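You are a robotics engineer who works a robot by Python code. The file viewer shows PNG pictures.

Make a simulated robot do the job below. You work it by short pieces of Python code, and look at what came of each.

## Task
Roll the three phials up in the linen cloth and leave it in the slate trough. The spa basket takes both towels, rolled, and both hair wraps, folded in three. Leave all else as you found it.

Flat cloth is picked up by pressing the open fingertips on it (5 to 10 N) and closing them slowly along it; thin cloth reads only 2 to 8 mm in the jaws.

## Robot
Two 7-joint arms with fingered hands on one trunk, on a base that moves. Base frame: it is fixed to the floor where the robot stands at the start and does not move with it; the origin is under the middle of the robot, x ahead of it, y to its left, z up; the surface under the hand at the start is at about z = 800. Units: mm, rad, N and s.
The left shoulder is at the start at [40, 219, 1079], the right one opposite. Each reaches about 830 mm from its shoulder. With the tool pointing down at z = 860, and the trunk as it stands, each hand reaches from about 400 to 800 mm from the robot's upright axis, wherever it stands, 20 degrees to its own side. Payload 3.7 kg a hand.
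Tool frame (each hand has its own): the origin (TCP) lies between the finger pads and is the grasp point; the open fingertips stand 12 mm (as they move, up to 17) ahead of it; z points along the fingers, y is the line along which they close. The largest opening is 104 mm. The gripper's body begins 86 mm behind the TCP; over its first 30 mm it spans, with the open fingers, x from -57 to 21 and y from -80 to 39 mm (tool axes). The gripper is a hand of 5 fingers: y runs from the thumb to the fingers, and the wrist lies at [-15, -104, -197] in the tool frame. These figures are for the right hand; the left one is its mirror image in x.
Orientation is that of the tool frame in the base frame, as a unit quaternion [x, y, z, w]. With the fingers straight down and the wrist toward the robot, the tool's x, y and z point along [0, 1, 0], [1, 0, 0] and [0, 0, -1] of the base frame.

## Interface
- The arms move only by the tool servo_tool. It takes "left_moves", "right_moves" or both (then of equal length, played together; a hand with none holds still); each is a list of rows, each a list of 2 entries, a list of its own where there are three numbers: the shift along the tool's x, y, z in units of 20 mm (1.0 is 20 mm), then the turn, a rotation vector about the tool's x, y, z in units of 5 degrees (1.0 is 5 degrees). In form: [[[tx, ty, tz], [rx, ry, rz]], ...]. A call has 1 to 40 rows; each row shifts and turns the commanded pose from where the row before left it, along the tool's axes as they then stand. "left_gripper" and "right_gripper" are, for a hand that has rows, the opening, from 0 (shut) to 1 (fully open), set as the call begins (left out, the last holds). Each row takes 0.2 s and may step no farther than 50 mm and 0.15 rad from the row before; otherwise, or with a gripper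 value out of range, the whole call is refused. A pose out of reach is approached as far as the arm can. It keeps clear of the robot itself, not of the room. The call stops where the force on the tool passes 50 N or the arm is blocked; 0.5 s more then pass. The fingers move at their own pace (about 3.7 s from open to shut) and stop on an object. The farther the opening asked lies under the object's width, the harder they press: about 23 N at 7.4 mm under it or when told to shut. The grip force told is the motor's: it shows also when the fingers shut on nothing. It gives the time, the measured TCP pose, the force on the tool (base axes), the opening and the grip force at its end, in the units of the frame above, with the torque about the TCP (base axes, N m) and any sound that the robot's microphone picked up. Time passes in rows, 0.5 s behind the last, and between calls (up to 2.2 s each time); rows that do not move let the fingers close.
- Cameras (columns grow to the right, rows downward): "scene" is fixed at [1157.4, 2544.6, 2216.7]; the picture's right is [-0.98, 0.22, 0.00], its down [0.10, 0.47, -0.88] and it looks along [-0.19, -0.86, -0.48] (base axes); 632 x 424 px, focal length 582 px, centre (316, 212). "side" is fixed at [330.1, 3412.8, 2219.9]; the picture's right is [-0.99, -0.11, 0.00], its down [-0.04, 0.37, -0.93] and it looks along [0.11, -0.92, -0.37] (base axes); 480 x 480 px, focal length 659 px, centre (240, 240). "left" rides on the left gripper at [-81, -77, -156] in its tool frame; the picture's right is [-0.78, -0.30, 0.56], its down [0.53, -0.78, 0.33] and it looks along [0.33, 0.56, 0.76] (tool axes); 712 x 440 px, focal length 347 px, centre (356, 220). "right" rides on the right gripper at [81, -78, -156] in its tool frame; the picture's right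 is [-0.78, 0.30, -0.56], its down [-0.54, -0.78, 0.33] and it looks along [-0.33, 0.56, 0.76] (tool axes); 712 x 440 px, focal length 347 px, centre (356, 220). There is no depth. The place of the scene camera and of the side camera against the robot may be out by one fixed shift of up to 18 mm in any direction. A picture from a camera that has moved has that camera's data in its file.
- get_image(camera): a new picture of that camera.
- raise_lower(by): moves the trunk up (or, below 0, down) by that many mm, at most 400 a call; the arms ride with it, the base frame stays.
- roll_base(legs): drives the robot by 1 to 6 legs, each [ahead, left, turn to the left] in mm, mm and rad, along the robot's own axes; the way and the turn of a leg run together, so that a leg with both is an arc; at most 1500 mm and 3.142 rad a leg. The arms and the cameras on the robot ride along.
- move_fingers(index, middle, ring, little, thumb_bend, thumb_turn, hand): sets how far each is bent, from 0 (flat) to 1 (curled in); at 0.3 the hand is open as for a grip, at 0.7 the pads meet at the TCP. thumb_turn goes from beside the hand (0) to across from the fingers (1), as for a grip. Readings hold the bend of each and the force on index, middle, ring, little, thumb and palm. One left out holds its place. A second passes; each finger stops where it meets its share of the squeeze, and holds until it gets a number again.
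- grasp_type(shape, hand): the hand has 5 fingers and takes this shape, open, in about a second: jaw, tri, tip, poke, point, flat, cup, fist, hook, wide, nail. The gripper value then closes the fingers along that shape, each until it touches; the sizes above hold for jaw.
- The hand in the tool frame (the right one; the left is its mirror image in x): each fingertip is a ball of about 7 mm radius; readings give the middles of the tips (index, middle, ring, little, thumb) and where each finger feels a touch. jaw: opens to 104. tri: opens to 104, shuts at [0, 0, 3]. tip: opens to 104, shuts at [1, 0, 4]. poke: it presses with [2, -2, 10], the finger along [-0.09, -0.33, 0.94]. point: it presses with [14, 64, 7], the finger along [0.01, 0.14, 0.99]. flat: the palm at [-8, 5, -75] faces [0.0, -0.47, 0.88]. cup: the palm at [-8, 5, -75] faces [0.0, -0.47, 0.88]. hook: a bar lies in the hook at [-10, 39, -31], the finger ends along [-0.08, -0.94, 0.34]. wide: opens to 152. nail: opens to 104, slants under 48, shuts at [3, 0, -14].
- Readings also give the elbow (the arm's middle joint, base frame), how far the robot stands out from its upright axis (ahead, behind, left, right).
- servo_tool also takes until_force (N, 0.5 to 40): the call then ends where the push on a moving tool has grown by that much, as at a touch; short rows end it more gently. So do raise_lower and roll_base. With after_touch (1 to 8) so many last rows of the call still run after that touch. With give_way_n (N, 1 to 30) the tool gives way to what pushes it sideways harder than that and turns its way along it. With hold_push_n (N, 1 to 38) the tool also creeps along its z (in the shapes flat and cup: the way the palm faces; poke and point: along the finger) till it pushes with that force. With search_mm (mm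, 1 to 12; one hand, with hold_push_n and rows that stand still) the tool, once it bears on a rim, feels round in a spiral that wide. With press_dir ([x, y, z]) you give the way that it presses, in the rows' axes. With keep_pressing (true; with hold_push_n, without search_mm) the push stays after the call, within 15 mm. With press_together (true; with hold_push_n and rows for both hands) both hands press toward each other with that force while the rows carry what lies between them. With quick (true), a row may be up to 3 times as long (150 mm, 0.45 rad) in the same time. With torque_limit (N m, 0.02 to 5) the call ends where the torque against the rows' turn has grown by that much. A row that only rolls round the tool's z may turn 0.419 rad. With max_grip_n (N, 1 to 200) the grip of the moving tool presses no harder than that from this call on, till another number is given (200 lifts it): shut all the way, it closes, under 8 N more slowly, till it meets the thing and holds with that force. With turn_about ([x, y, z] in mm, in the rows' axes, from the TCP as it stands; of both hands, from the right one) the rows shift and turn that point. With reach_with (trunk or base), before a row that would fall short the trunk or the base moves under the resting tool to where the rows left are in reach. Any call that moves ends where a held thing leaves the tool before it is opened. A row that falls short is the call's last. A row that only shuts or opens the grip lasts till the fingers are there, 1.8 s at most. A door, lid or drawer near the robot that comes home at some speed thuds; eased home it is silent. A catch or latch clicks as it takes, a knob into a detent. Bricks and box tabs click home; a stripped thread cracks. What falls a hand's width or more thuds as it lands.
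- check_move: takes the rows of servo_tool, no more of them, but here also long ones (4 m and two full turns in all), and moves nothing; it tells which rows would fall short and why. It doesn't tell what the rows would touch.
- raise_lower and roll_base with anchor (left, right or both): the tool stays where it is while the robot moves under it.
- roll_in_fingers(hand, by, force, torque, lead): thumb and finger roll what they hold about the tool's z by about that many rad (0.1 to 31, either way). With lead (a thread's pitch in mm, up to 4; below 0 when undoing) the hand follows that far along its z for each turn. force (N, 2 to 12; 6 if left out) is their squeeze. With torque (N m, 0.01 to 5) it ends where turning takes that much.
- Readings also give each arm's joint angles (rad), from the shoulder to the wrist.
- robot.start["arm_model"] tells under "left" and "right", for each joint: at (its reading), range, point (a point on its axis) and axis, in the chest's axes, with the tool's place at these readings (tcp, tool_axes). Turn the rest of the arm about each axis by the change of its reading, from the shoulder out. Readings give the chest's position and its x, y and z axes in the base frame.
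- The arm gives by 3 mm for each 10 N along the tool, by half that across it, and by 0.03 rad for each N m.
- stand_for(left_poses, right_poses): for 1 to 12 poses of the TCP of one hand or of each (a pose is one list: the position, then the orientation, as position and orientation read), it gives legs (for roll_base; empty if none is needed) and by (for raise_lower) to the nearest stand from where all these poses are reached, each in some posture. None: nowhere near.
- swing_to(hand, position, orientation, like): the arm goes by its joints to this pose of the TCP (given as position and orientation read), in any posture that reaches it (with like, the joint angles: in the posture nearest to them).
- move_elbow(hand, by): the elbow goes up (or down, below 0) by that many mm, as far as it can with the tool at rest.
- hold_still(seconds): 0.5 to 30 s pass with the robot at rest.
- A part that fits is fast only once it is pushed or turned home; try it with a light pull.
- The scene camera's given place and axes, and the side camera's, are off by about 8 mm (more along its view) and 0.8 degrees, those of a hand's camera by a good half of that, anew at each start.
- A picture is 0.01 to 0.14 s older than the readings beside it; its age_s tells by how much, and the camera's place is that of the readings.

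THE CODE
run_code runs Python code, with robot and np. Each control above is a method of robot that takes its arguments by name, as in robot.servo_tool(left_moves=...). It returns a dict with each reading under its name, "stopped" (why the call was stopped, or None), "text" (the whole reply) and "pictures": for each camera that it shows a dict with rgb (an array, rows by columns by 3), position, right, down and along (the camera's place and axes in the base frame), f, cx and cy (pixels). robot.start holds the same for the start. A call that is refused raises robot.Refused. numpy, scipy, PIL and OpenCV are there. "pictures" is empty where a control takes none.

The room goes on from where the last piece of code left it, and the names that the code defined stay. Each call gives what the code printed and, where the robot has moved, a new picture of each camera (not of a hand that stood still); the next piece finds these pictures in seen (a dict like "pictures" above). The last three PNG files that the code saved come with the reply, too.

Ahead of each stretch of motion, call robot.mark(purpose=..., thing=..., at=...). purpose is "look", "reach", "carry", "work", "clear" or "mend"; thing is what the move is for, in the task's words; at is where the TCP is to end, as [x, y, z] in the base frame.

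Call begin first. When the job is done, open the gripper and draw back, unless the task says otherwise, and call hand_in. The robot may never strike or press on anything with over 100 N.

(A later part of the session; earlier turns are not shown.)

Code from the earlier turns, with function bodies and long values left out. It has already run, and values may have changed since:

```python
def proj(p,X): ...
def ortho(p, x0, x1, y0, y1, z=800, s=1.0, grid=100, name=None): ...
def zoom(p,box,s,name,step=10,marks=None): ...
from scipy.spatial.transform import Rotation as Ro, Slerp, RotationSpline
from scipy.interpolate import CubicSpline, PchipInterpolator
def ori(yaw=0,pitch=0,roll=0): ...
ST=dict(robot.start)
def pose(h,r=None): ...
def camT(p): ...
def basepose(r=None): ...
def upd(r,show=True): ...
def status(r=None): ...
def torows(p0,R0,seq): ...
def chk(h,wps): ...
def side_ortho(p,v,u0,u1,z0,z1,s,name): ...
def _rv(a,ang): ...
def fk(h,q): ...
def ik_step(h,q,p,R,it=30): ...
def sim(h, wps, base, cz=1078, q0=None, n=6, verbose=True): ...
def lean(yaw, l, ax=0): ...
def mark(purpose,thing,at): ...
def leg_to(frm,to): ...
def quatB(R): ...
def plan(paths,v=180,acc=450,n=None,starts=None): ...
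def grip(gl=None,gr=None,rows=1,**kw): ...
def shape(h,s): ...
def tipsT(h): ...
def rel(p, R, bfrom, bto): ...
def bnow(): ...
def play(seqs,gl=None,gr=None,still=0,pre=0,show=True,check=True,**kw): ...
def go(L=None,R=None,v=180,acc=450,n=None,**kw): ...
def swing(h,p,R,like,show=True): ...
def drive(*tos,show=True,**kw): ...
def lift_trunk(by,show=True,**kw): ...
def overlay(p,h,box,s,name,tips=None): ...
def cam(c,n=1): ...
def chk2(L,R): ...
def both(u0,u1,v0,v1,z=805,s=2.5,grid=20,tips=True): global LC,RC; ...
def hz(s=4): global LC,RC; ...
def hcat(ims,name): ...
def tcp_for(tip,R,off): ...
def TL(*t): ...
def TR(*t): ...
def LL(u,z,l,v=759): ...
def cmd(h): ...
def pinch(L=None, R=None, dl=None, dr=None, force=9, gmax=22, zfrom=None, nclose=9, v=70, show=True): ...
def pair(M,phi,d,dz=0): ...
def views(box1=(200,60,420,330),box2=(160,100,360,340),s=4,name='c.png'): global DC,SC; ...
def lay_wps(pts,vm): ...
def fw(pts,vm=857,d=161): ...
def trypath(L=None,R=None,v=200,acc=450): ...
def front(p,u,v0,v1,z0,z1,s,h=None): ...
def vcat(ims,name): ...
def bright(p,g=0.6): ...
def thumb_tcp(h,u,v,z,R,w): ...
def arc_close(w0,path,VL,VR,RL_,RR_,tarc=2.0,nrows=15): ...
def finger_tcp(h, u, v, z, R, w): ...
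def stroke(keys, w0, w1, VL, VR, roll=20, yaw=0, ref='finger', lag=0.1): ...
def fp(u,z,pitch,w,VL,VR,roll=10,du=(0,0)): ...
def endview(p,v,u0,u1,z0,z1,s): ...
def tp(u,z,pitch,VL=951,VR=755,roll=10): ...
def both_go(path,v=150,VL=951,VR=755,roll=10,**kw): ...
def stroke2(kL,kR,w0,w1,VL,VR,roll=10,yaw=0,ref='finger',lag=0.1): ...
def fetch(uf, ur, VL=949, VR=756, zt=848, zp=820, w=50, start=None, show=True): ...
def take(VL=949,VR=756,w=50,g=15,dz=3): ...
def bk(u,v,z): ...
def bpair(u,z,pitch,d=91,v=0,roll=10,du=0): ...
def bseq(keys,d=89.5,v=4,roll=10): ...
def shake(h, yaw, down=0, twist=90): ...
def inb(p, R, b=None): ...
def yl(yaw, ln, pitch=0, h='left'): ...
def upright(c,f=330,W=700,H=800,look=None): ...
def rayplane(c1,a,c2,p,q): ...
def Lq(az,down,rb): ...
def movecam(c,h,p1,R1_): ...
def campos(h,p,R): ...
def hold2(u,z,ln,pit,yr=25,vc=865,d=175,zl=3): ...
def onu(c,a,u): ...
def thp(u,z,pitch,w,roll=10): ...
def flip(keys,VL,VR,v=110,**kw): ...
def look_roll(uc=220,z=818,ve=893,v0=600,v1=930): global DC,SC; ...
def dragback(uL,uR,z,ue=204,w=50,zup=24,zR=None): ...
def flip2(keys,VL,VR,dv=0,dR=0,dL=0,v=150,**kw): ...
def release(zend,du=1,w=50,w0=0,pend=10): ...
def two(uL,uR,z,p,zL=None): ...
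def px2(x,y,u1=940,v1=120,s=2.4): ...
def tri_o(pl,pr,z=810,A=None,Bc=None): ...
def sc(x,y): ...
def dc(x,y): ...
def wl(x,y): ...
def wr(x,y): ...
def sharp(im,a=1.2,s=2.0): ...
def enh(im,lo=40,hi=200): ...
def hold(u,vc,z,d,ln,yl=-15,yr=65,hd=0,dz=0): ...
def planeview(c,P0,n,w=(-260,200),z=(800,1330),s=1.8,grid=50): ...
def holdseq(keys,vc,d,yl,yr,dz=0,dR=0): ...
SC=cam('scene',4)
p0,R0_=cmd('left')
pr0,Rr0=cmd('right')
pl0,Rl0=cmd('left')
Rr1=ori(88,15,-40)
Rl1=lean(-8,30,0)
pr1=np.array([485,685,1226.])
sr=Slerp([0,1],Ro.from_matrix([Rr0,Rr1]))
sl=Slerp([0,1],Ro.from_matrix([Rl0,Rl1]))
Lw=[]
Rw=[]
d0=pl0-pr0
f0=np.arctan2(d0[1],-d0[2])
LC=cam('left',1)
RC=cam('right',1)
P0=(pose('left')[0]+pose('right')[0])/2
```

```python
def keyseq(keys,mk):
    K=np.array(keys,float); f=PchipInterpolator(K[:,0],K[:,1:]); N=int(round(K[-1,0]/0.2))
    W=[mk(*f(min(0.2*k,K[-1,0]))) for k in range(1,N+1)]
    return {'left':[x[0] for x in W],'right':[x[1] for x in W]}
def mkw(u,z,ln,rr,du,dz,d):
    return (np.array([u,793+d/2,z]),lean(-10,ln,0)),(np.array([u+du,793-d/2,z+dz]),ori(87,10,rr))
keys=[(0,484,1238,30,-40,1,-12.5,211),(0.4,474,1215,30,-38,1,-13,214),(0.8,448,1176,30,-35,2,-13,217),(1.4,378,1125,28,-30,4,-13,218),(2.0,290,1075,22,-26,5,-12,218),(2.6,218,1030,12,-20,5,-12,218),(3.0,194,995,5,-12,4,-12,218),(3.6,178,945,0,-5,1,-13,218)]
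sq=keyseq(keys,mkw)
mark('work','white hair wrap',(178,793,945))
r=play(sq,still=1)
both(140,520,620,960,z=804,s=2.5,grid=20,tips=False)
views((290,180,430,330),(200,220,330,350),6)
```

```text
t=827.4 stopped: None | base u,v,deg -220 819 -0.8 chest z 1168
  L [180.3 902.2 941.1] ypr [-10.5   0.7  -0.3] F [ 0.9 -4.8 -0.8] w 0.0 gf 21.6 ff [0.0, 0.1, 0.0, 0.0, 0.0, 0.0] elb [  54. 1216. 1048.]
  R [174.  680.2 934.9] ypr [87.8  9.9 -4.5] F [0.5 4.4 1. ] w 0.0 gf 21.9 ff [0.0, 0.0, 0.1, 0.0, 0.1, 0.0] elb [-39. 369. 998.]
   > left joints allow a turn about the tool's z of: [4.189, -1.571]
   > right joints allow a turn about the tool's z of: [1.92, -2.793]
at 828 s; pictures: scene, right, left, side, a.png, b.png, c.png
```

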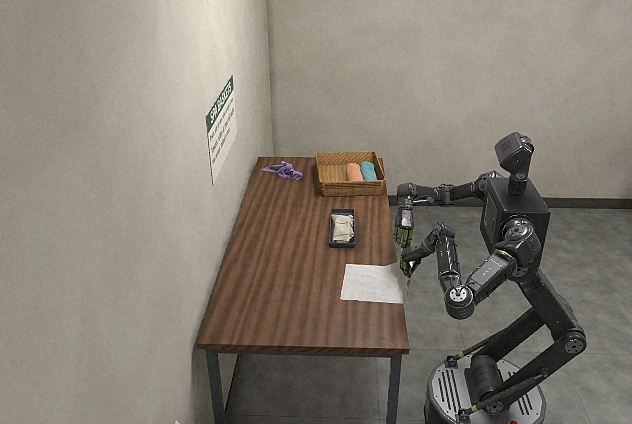

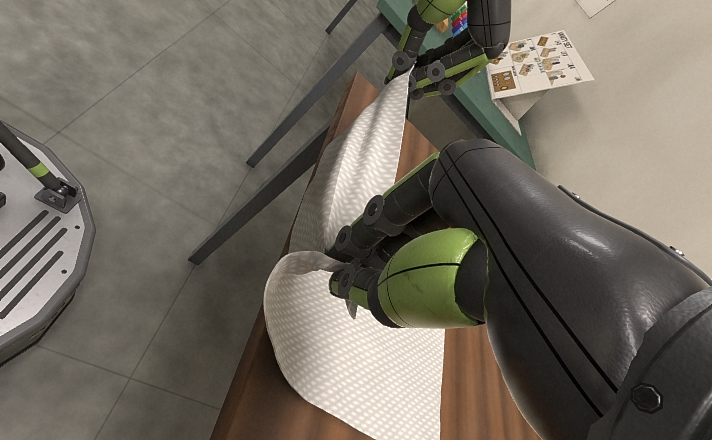

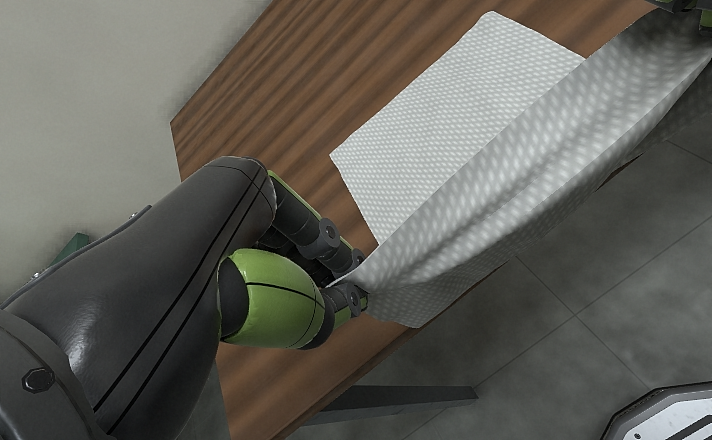

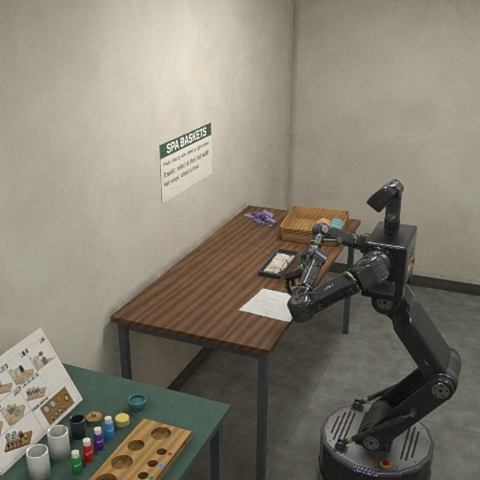

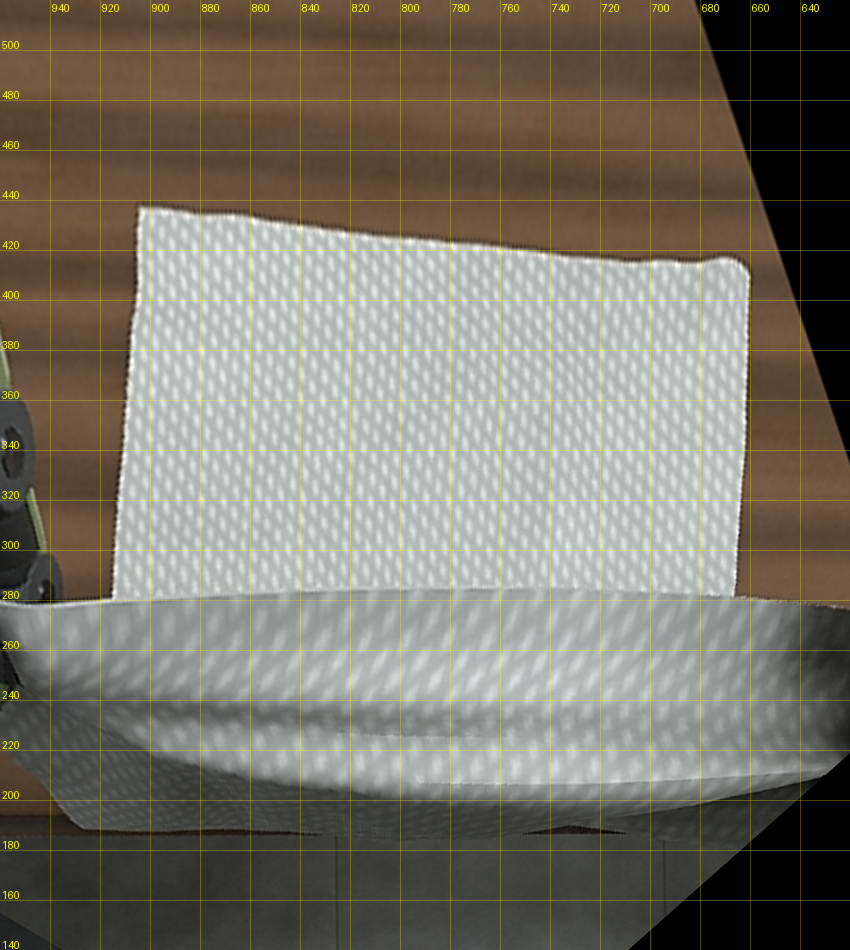

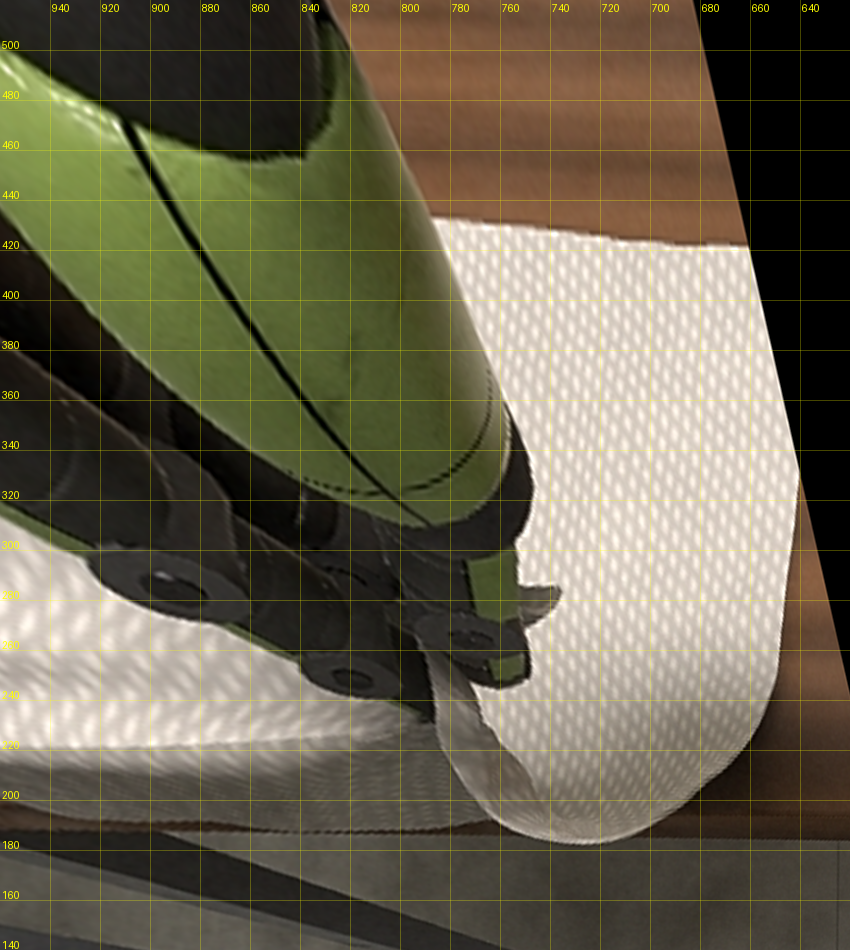

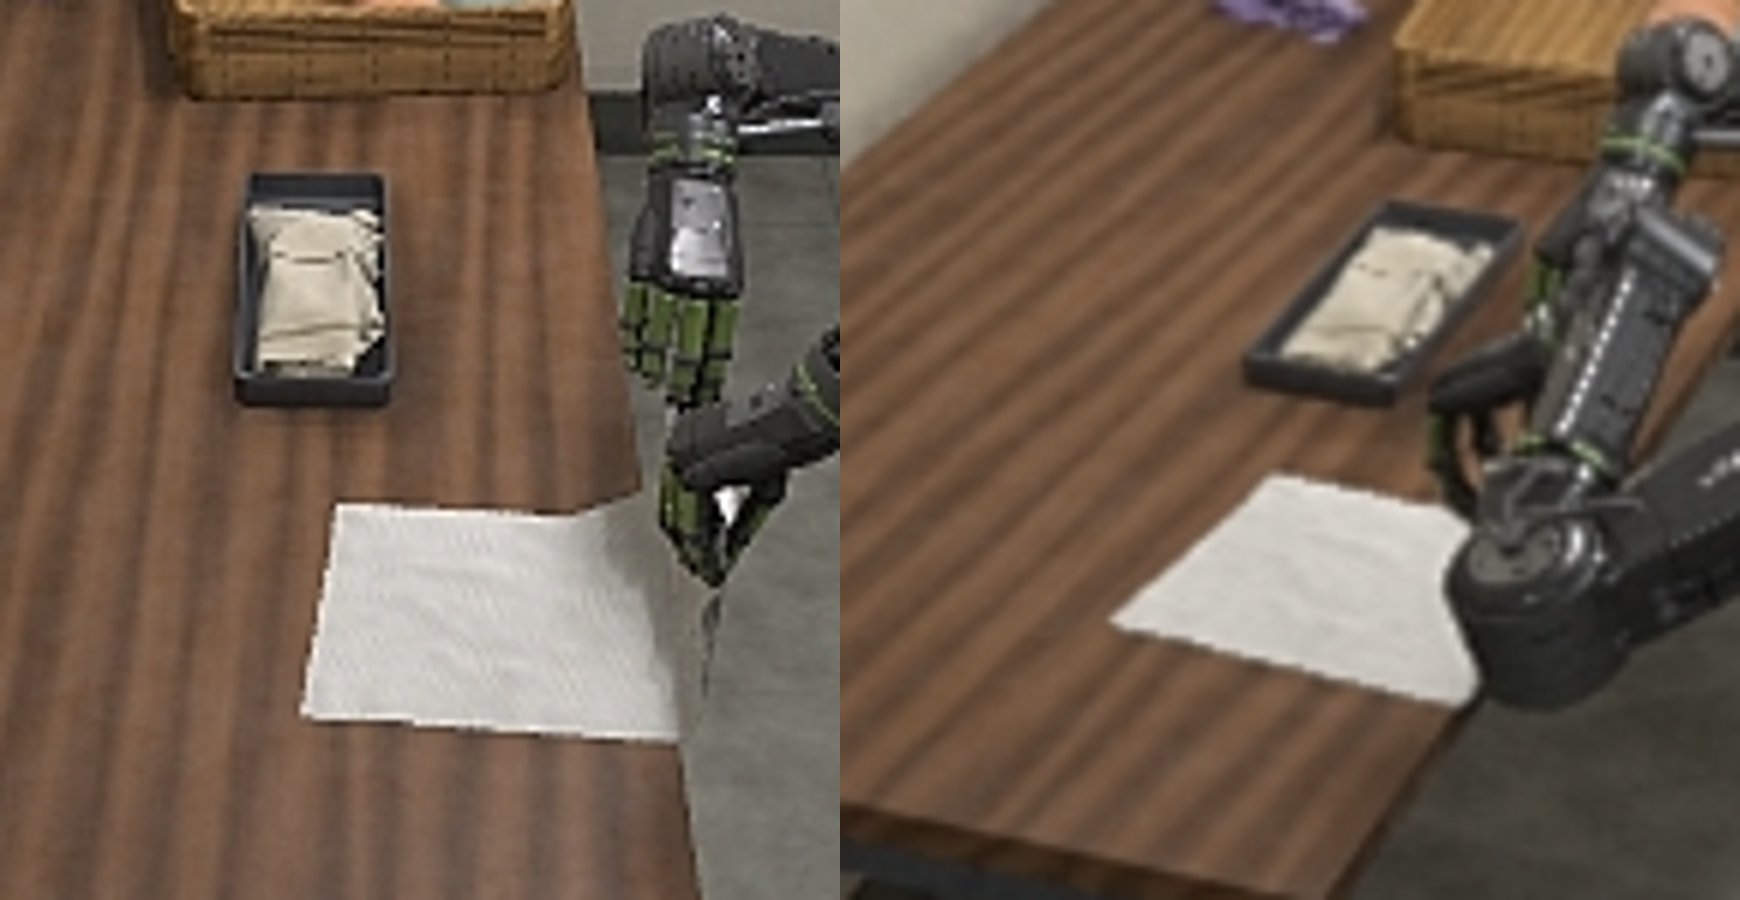

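```python
def mkf(u,z,ln,rr,du,dz,vc,d):
    return (np.array([u,vc+d/2,z]),lean(-10,ln,0)),(np.array([u+du,vc-d/2,z+dz]),ori(86,8,rr))
keys=[(0,180,941,0,-5,-6,-6,791,221),(0.4,181,917,-3,-4,-10,-7,791,218),(0.8,197,886,-8,-1,-19,-7,790,215),(1.3,230,853,-15,2,-29,-4,788,213),(1.8,264,830,-20,5,-35,-2,785,212)]
mark('work','white hair wrap',(250,785,830))
r=play(keyseq(keys,mkf),still=1)
both(120,480,620,960,z=808,s=2.5,grid=20,tips=False)
views((320,220,430,320),(225,260,325,340),7)
```

```text
t=830.7 stopped: None | base u,v,deg -220 819 -0.8 chest z 1169
  L [266.8 889.2 831. ] ypr [-11.  -18.8  -3.9] F [ 0.4 -1.1 -0.5] w 0.0 gf 22.0 ff [0.1, 0.0, 0.0, 0.0, 0.0, 0.0] elb [  72. 1167. 1025.]
  R [230.3 679.  827.8] ypr [86.4  7.4  5.4] F [0.6 0.5 0.9] w 0.0 gf 22.7 ff [0.0, 0.0, 0.0, 0.0, 0.0, 0.0] elb [ -8. 419. 972.]
   > left joints allow a turn about the tool's z of: [1.92, -2.094]
   > right joints allow a turn about the tool's z of: [2.269, -2.269]
at 831 s; pictures: scene, right, left, side, a.png, b.png, c.png
```

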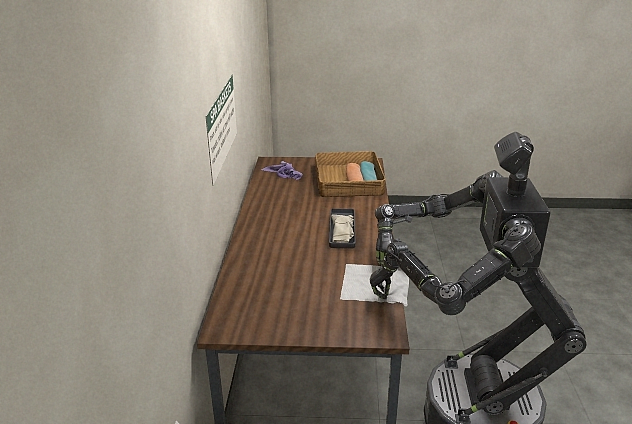

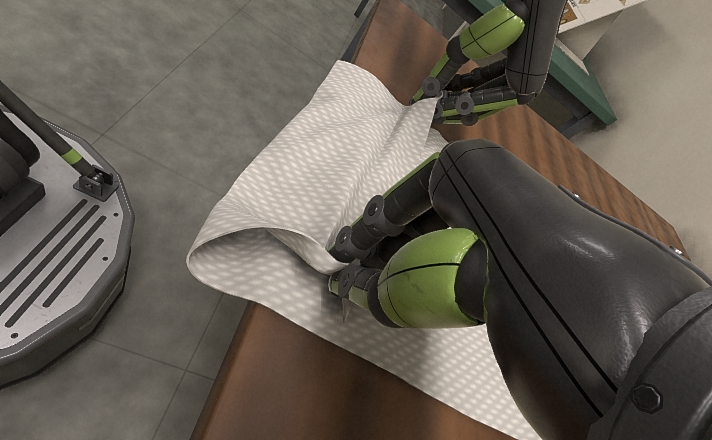

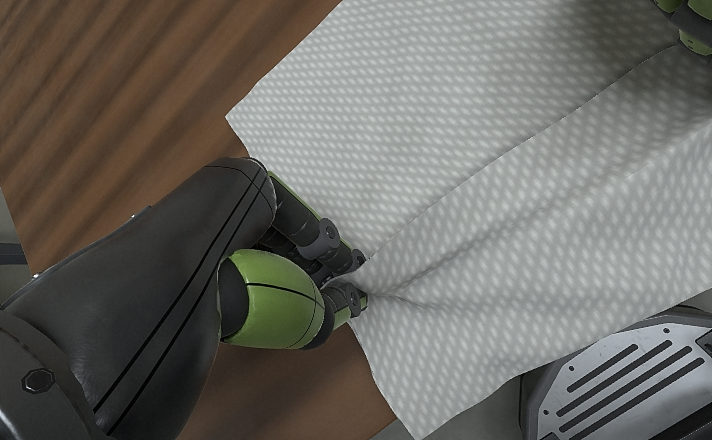

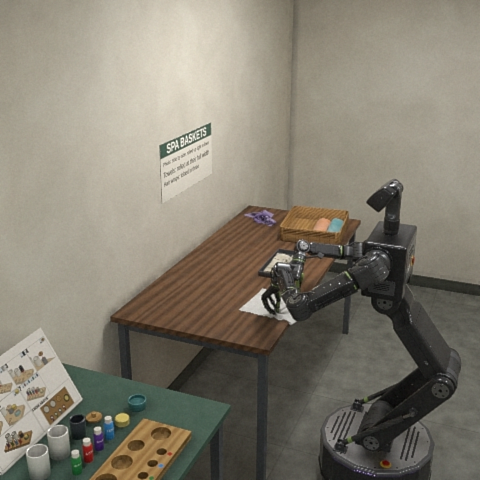

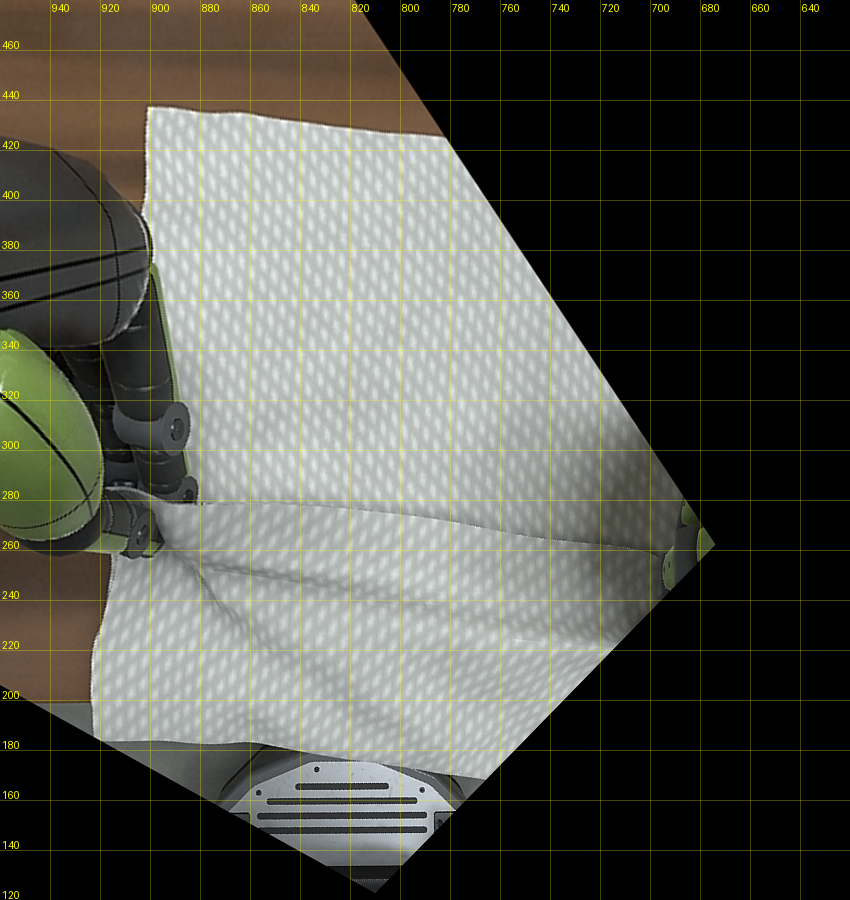

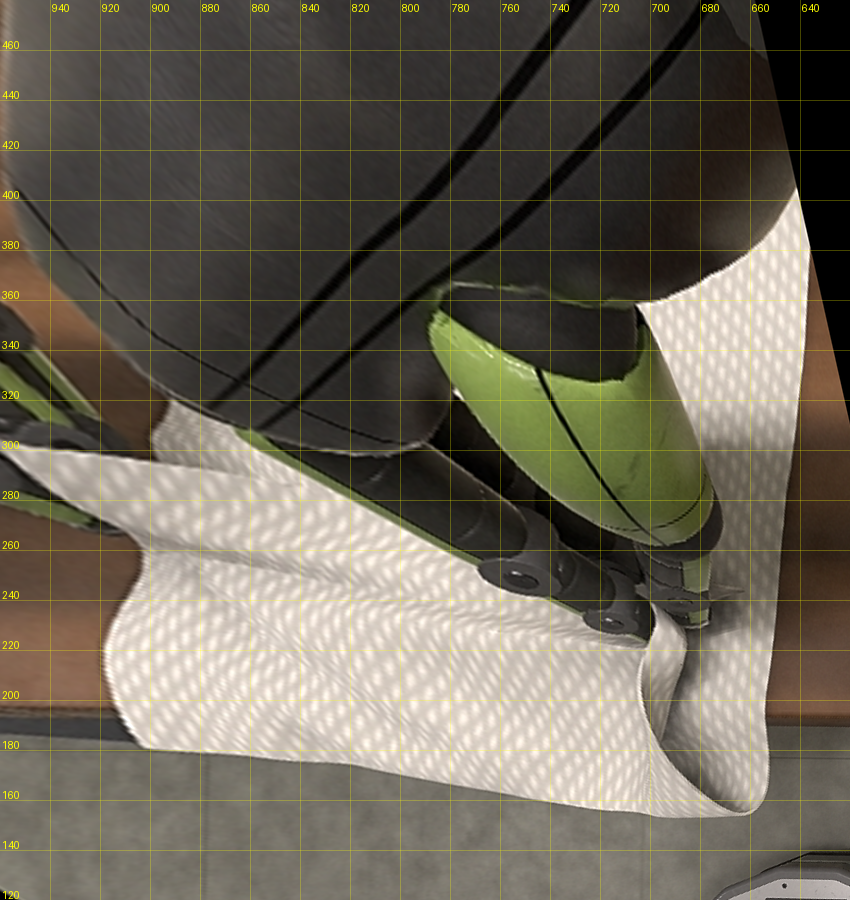

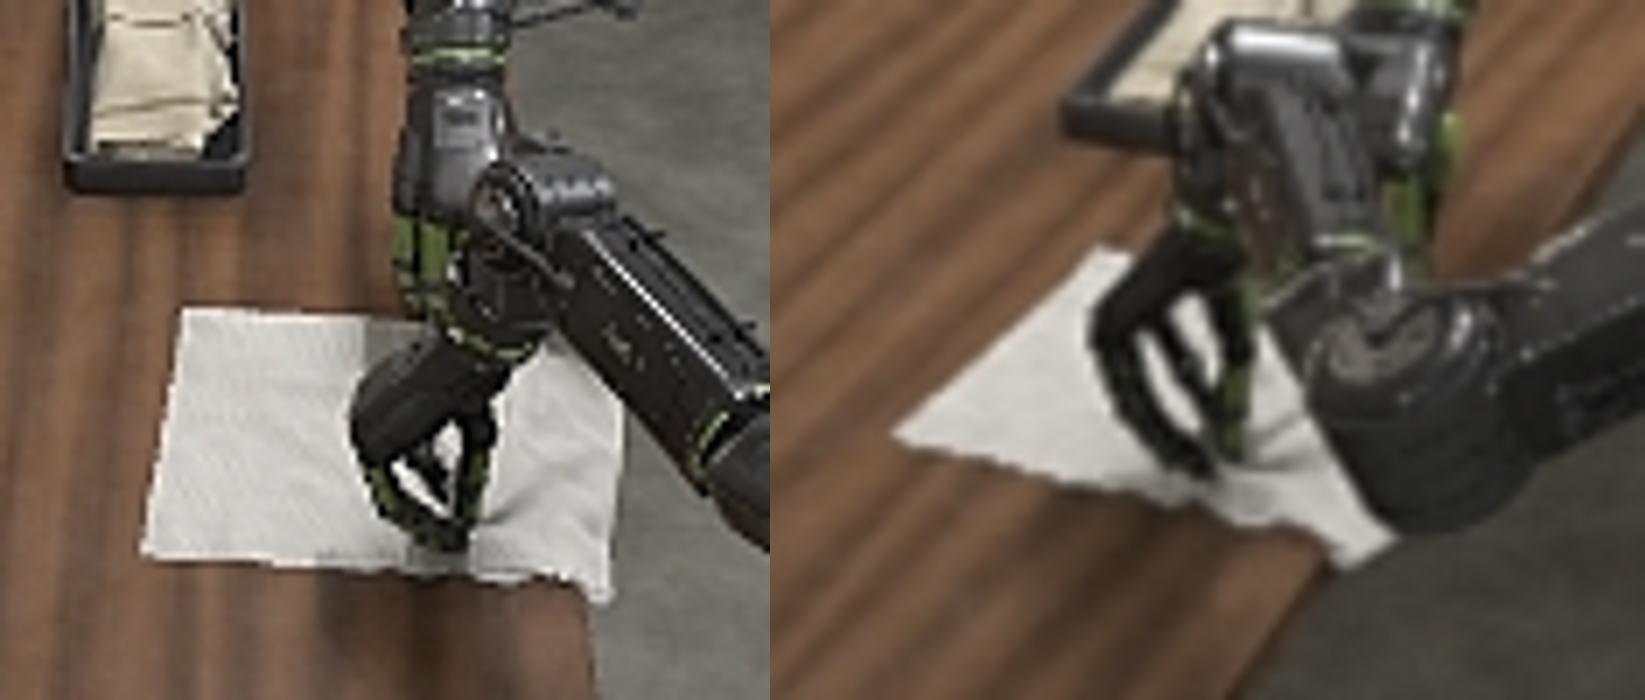

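```python
mark('reach','white hair wrap',(393,772,815))
pl,Rl=cmd('left'); pr,Rr=cmd('right')
RLp=ori(-19.5,-1.5,0); RRp=ori(10.5,-1.5,0)
Lw=[(pl+[3,-5,3],Rl),(pl+[14,-6,38],lean(-12,-14,0)),(np.array([345,882,880.]),ori(-16,-5,0)),(np.array([396,882,850.]),RLp)]
Rw=[(pr+[0,-5,3],Rr),(pr+[4,-8,42],ori(82,6,3)),(np.array([315,664,890.]),ori(40,1,0)),(np.array([382,662,850.]),RRp)]
sq=plan({'left':Lw,'right':Rw},170,300,None,starts={h:cmd(h) for h in('left','right')})
print(len(sq['left']),[int(np.linalg.norm(campos('left',*a)-campos('right',*b))) for a,b in zip(sq['left'],sq['right'])])
r=play(sq,gl=40/104,gr=40/104,pre=2)
both(140,480,620,940,z=806,s=2.8,grid=20,tips=True)
views((320,220,430,320),(225,260,325,340),7)
```

```text
16 [253, 253, 245, 235, 224, 211, 198, 184, 170, 156, 142, 128, 116, 107, 103, 102]
t=835.7 stopped: None | base u,v,deg -220 819 -0.8 chest z 1169
  L [395.8 880.5 851. ] ypr [-19.9  -0.9  -0. ] F [ 0.7 -0.6 -0.4] w 39.6 gf 0.1 ff [0.0, 0.0, 0.0, 0.0, 0.1, 0.1] elb [  94. 1136. 1038.]
  R [383.2 664.5 848.4] ypr [11.2 -2.1 -0.1] F [0.4 0.5 0.7] w 40.3 gf 0.1 ff [0.0, 0.0, 0.0, 0.1, 0.0, 0.0] elb [ 46. 479. 983.]
   > left joints allow a turn about the tool's z of: [1.222, -1.745]
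   > right joints allow a turn about the tool's z of: [1.745, -1.396]
at 836 s; pictures: scene, right, left, side, a.png, b.png, c.png
```

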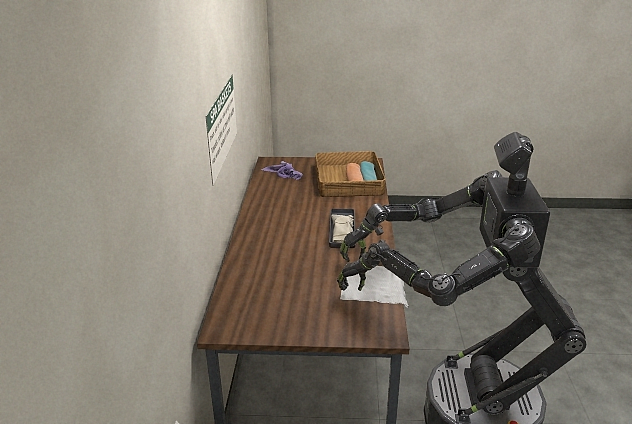

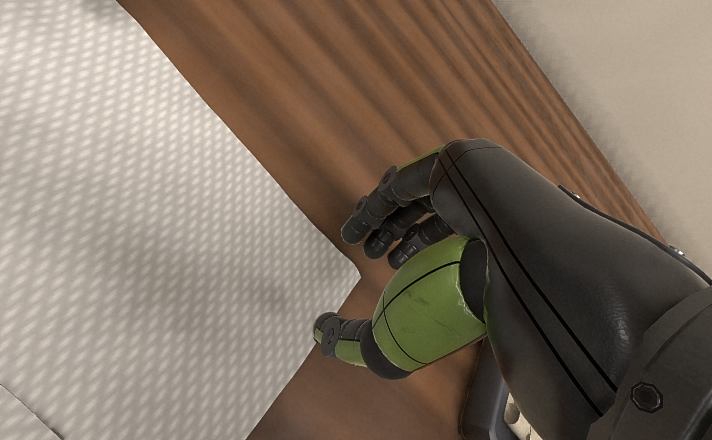

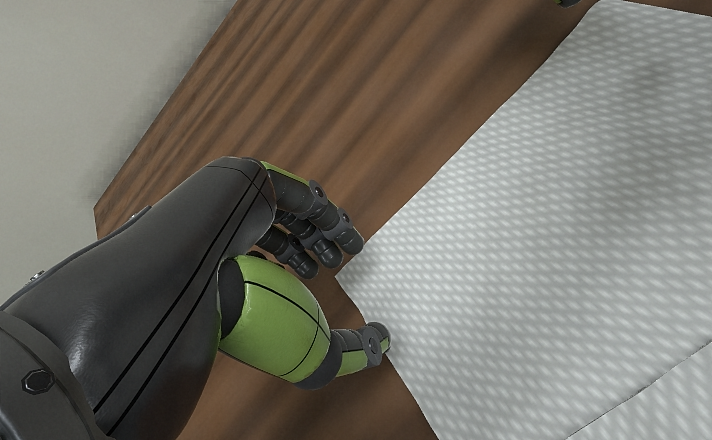

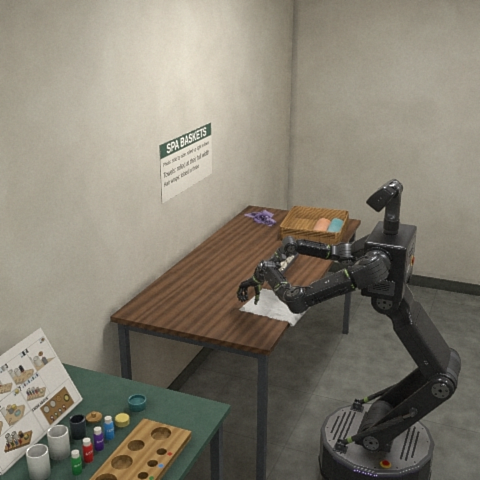

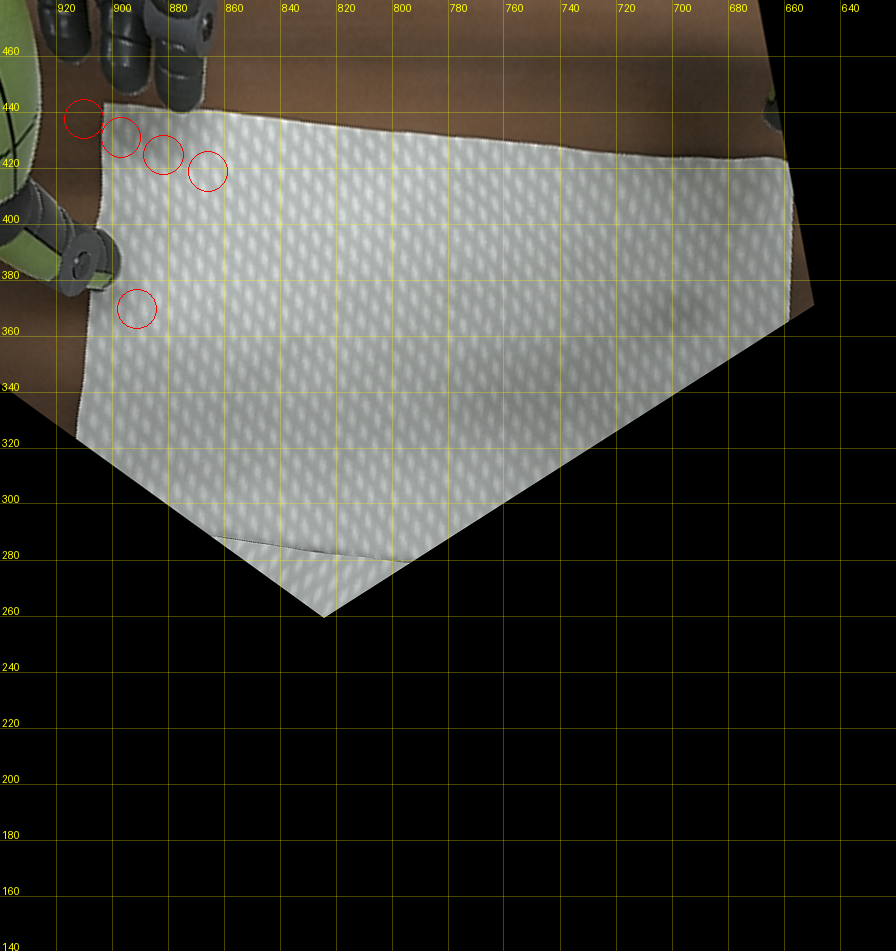

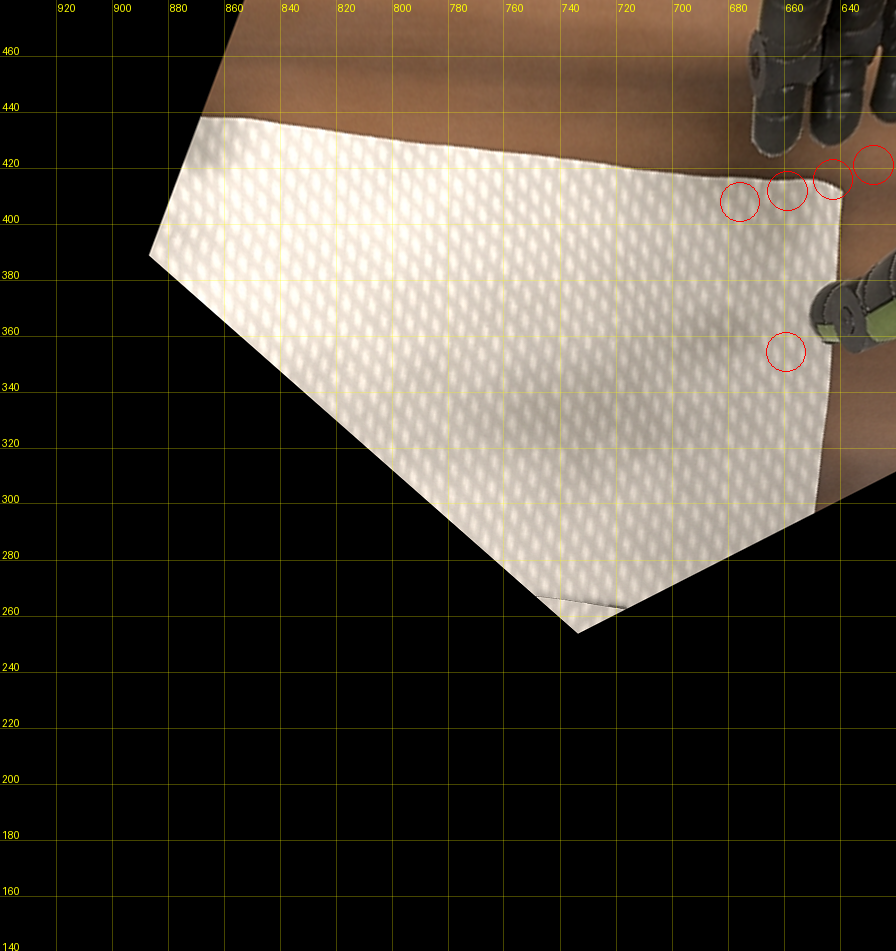

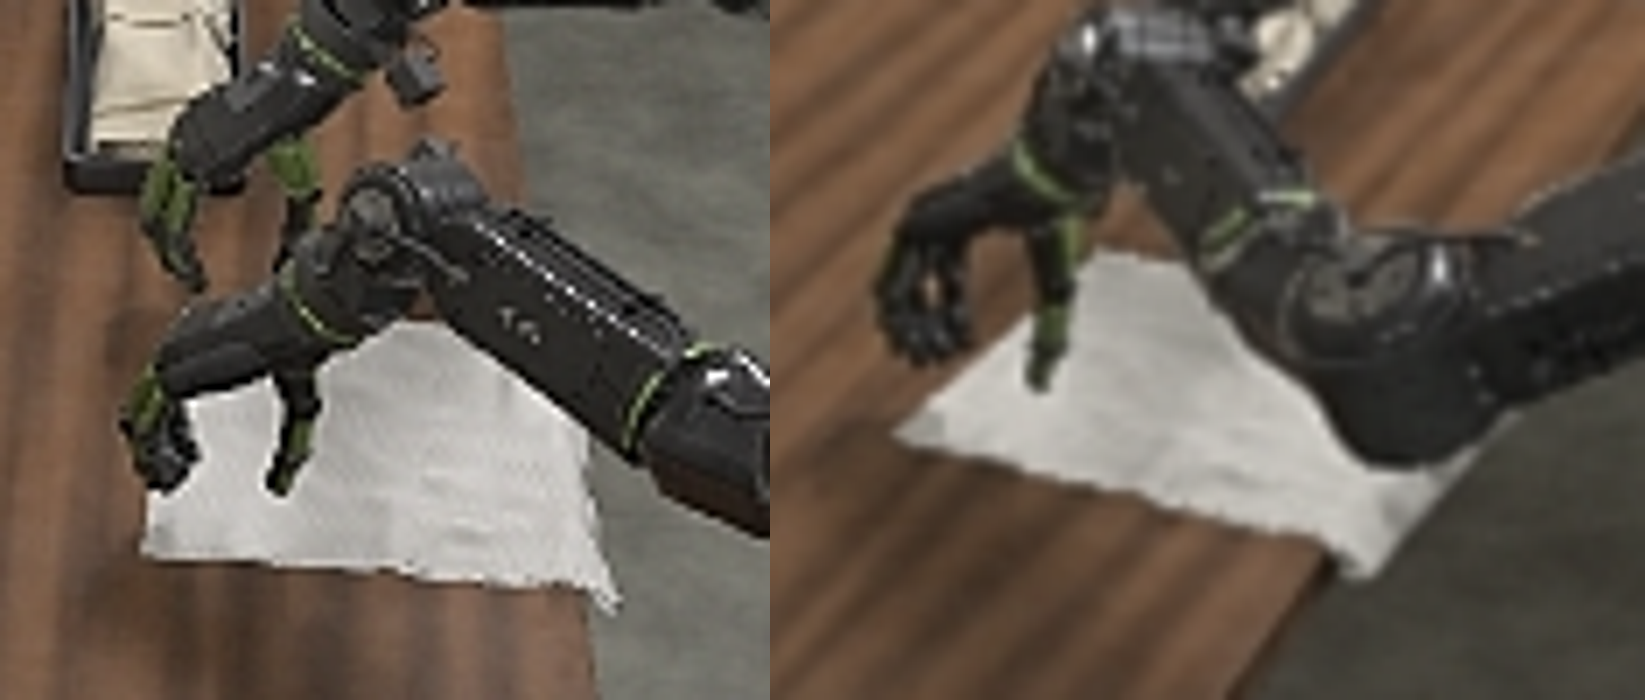

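```python
ortho(SC,120,480,620,960,808,2.5,grid=20,name='c.png')
eL=np.array([np.cos(np.radians(-19.5)),np.sin(np.radians(-19.5)),0]); eR=np.array([np.cos(np.radians(10.5)),np.sin(np.radians(10.5)),0])
pinch(L=(np.array([402,881,815.]),RLp),R=(np.array([379,664,815.]),RRp),dl=-14*eL,dr=-14*eR,force=9,gmax=22,nclose=10)
LC=cam('left',1);RC=cam('right',1)
hcat([zoom(LC,(280,180,500,380),4,None,step=0),zoom(RC,(200,180,420,380),4,None,step=0)],'a.png')
```

```text
t=838.4 stopped: None | base u,v,deg -220 819 -0.8 chest z 1169
  L [402.8 880.2 814.6] ypr [-19.7  -0.3  -0.1] F [-0.8  0.1 11. ] w 38.6 gf 0.1 ff [0.1, 0.0, 0.1, 0.0, 0.0, 0.0] elb [  92. 1126. 1027.]
  R [379.6 663.7 812.5] ypr [11.3 -1.2  0. ] F [ 0.3 -0.6  8.7] w 40.3 gf 0.1 ff [0.0, 0.0, 0.1, 0.0, 0.0, 0.0] elb [ 35. 479. 971.]
   > left joints allow a turn about the tool's z of: [1.047, -1.571]
   > right joints allow a turn about the tool's z of: [1.745, -1.396]
t=840.9 stopped: None | base u,v,deg -220 819 -0.8 chest z 1169
  L [389.3 885.  814.7] ypr [-19.9  -0.4  -0.2] F [ 0.4 -1.9  9.6] w 0.0 gf 22.0 ff [0.0, 0.1, 0.0, 0.0, 0.1, 0.1] elb [  85. 1139. 1024.]
  R [365.6 663.3 812.7] ypr [11.5 -1.5  0.1] F [1.8 3.4 8.9] w 0.0 gf 21.8 ff [0.1, 0.0, 0.1, 0.0, 0.1, 0.0] elb [ 27. 471. 967.]
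   > left joints allow a turn about the tool's z of: [1.222, -1.571]
   > right joints allow a turn about the tool's z of: [1.92, -1.396]
left [[-11.1, 5.1, 4.2], [11.2, 2.5, 3.7], [27.0, -0.5, 0.3], [42.1, 2.9, -11.8], [-1.8, -4.4, 3.5]]
right [[6.5, 13.8, 3.8], [-12.2, 10.2, 3.3], [-27.7, 4.0, 0.4], [-42.8, 7.5, -11.7], [1.6, 1.7, 1.9]]
at 841 s; pictures: scene, right, left, side, c.png, a.png
```

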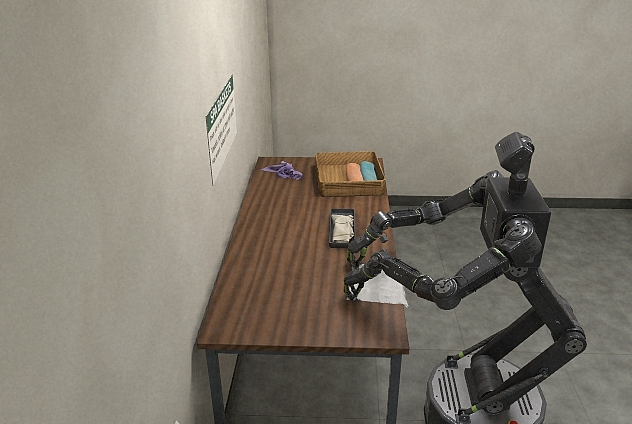

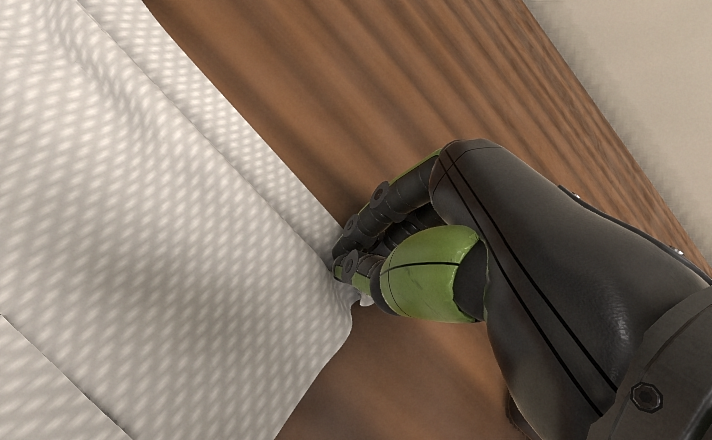

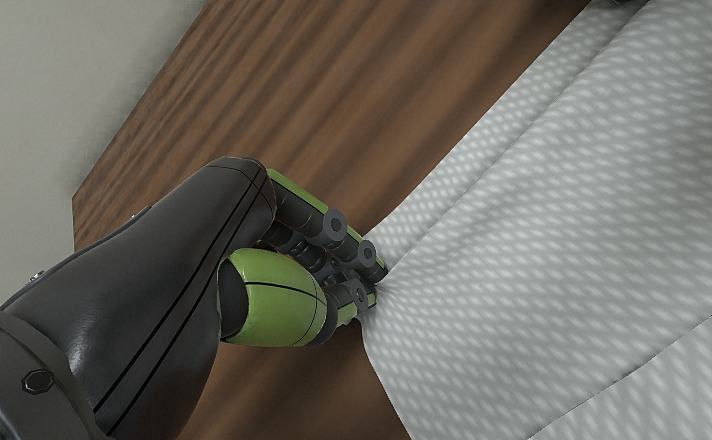

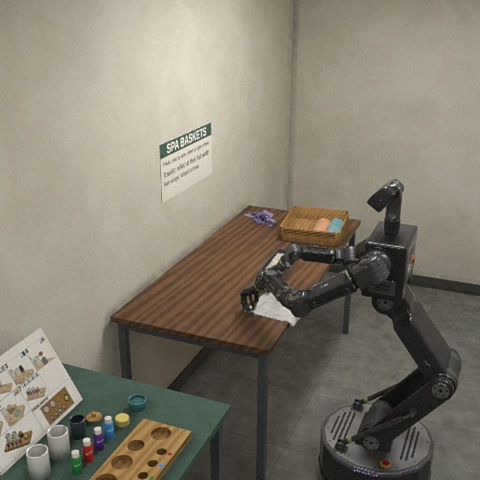

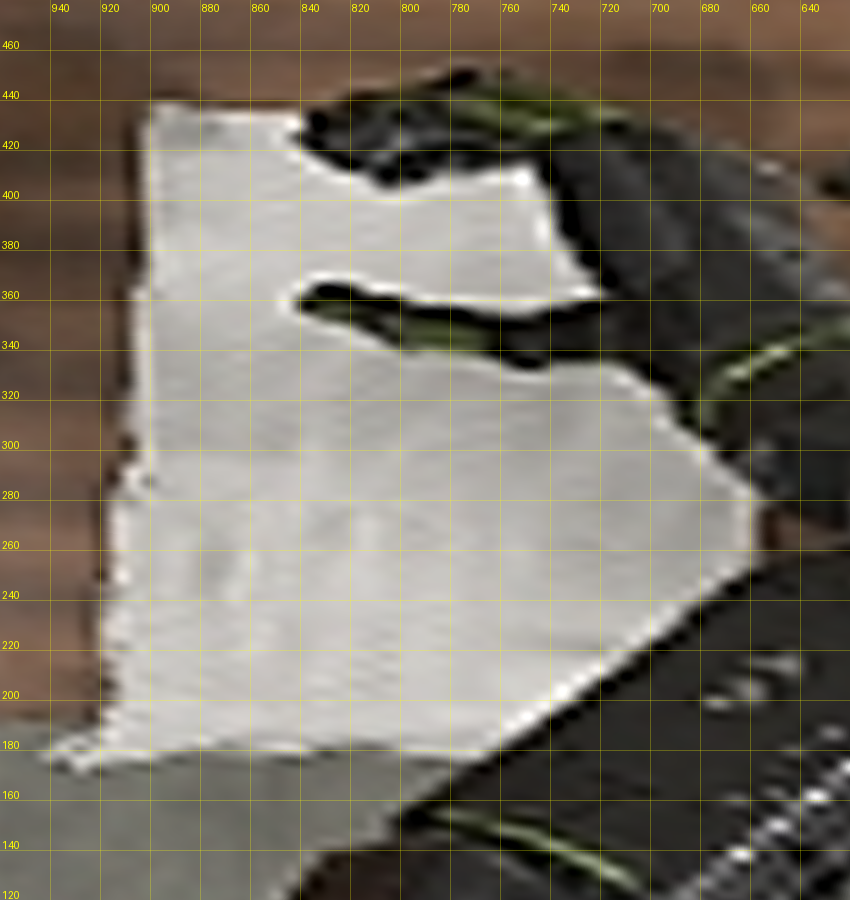

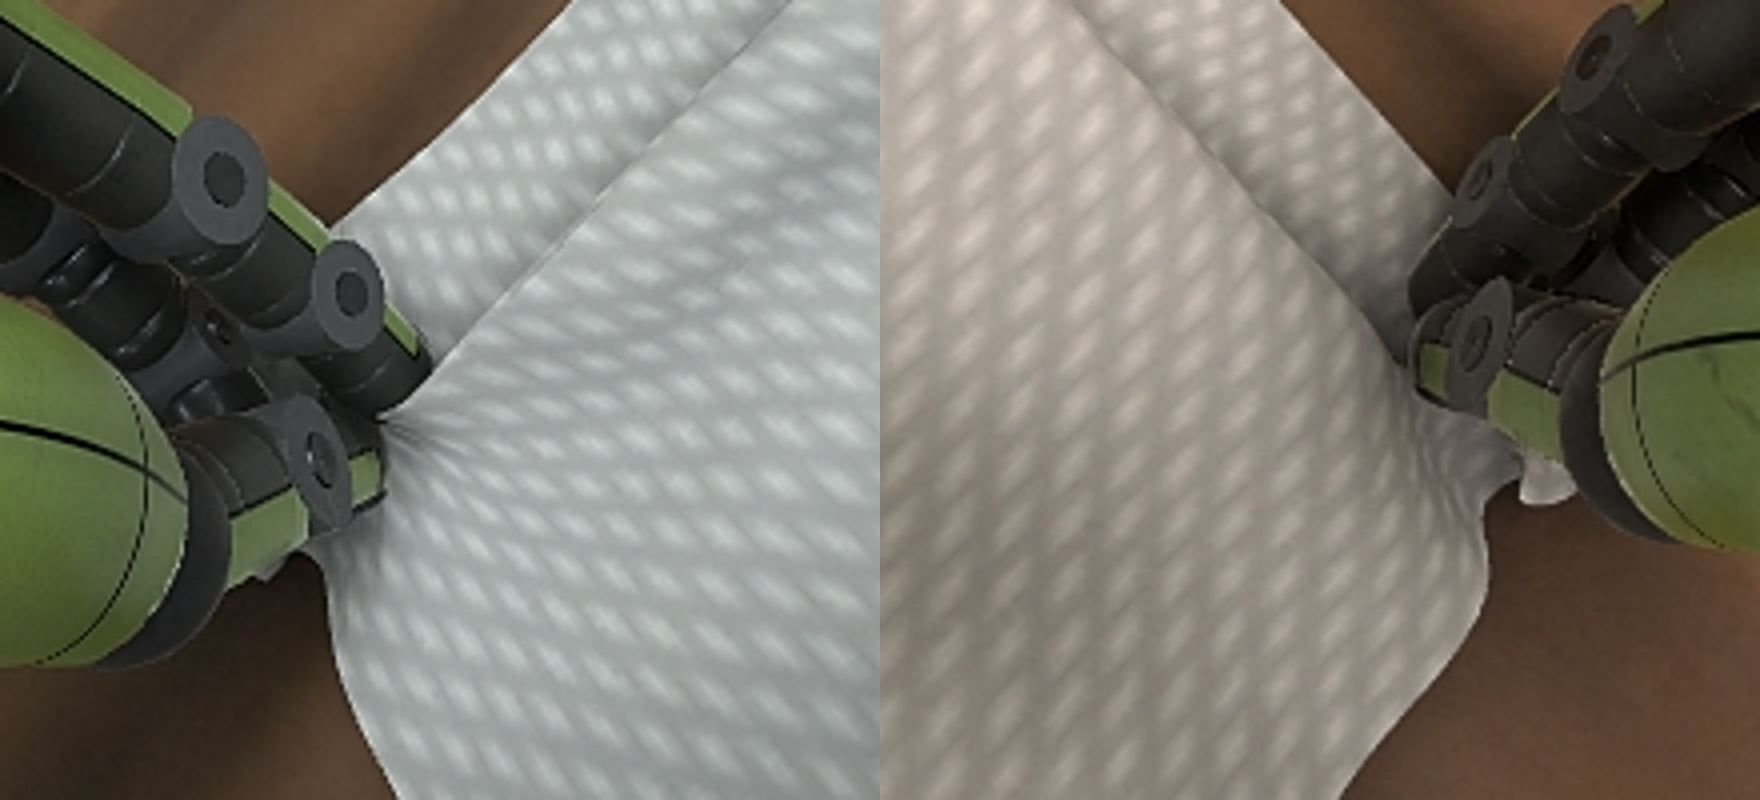

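```python
mark('work','white hair wrap',(224,785,836))
pl,_=pose('left'); pr,_=pose('right')
def mk2(u,z,ln,dv,du,sp):
    return (np.array([u,pl[1]+dv-sp,z]),lean(-15,ln,-4.5+0)@np.eye(3) if False else Ro.from_euler('z',-4.5,degrees=True).as_matrix()@lean(-15,ln,0)@ori(0).T@ori(0,-1.5)),(np.array([u+du,pr[1]+dv+sp,z-1]),Ro.from_euler('z',-4.5,degrees=True).as_matrix()@lean(15,ln,0)@ori(0).T@ori(0,-1.5))
keys=[(0,389,813,0,0,-23.5,0),(0.4,384,832,2,0.5,-24,1.5),(0.9,362,864,9,2,-24,3),(1.4,322,884,18,5,-25,3),(1.9,280,879,27,8,-26,3),(2.4,251,857,35,10.5,-27,3),(2.8,238,837,40,12,-27,3)]
sq=keyseq(keys,mk2)
print([int(np.linalg.norm(campos('left',*a)-campos('right',*b))) for a,b in zip(sq['left'],sq['right'])])
r=play(sq,still=1)
for h in('left','right'): print(ST[h+'_fingertips'])
both(120,380,620,940,z=812,s=2.8,grid=20,tips=False)
views((340,230,430,320),(240,265,320,335),8)
```

```text
[103, 101, 100, 99, 98, 98, 99, 99, 99, 99, 99, 99, 99, 99]
t=844.8 stopped: None | base u,v,deg -220 819 -0.8 chest z 1168
  L [237.1 895.9 832.1] ypr [-23.8  37.5  12.1] F [ 0.9 -2.1 -0.4] w 0.0 gf 22.4 ff [0.0, 0.0, 0.1, 0.1, 0.0, 0.0] elb [ -54. 1230.  950.]
  R [209.7 675.8 833.6] ypr [ 15.2  36.3 -12.2] F [0.5 2.1 0.7] w 0.0 gf 22.2 ff [0.1, 0.1, 0.0, 0.0, 0.0, 0.0] elb [-159.  409.  914.]
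   > left joints allow a turn about the tool's z of: [1.745, -1.92]
   > right joints allow a turn about the tool's z of: [1.571, -5.236]
[[-11.9, 2.8, 3.4], [11.2, 2.5, 3.7], [27.0, -0.5, 0.3], [42.1, 2.9, -11.8], [-2.4, -3.0, 2.2]]
[[7.3, 14.7, 3.5], [-12.2, 5.6, 3.2], [-27.7, 4.0, 0.4], [-42.8, 7.5, -11.7], [0.8, 7.9, -0.3]]
at 845 s; pictures: scene, right, left, side, a.png, b.png, c.png
```

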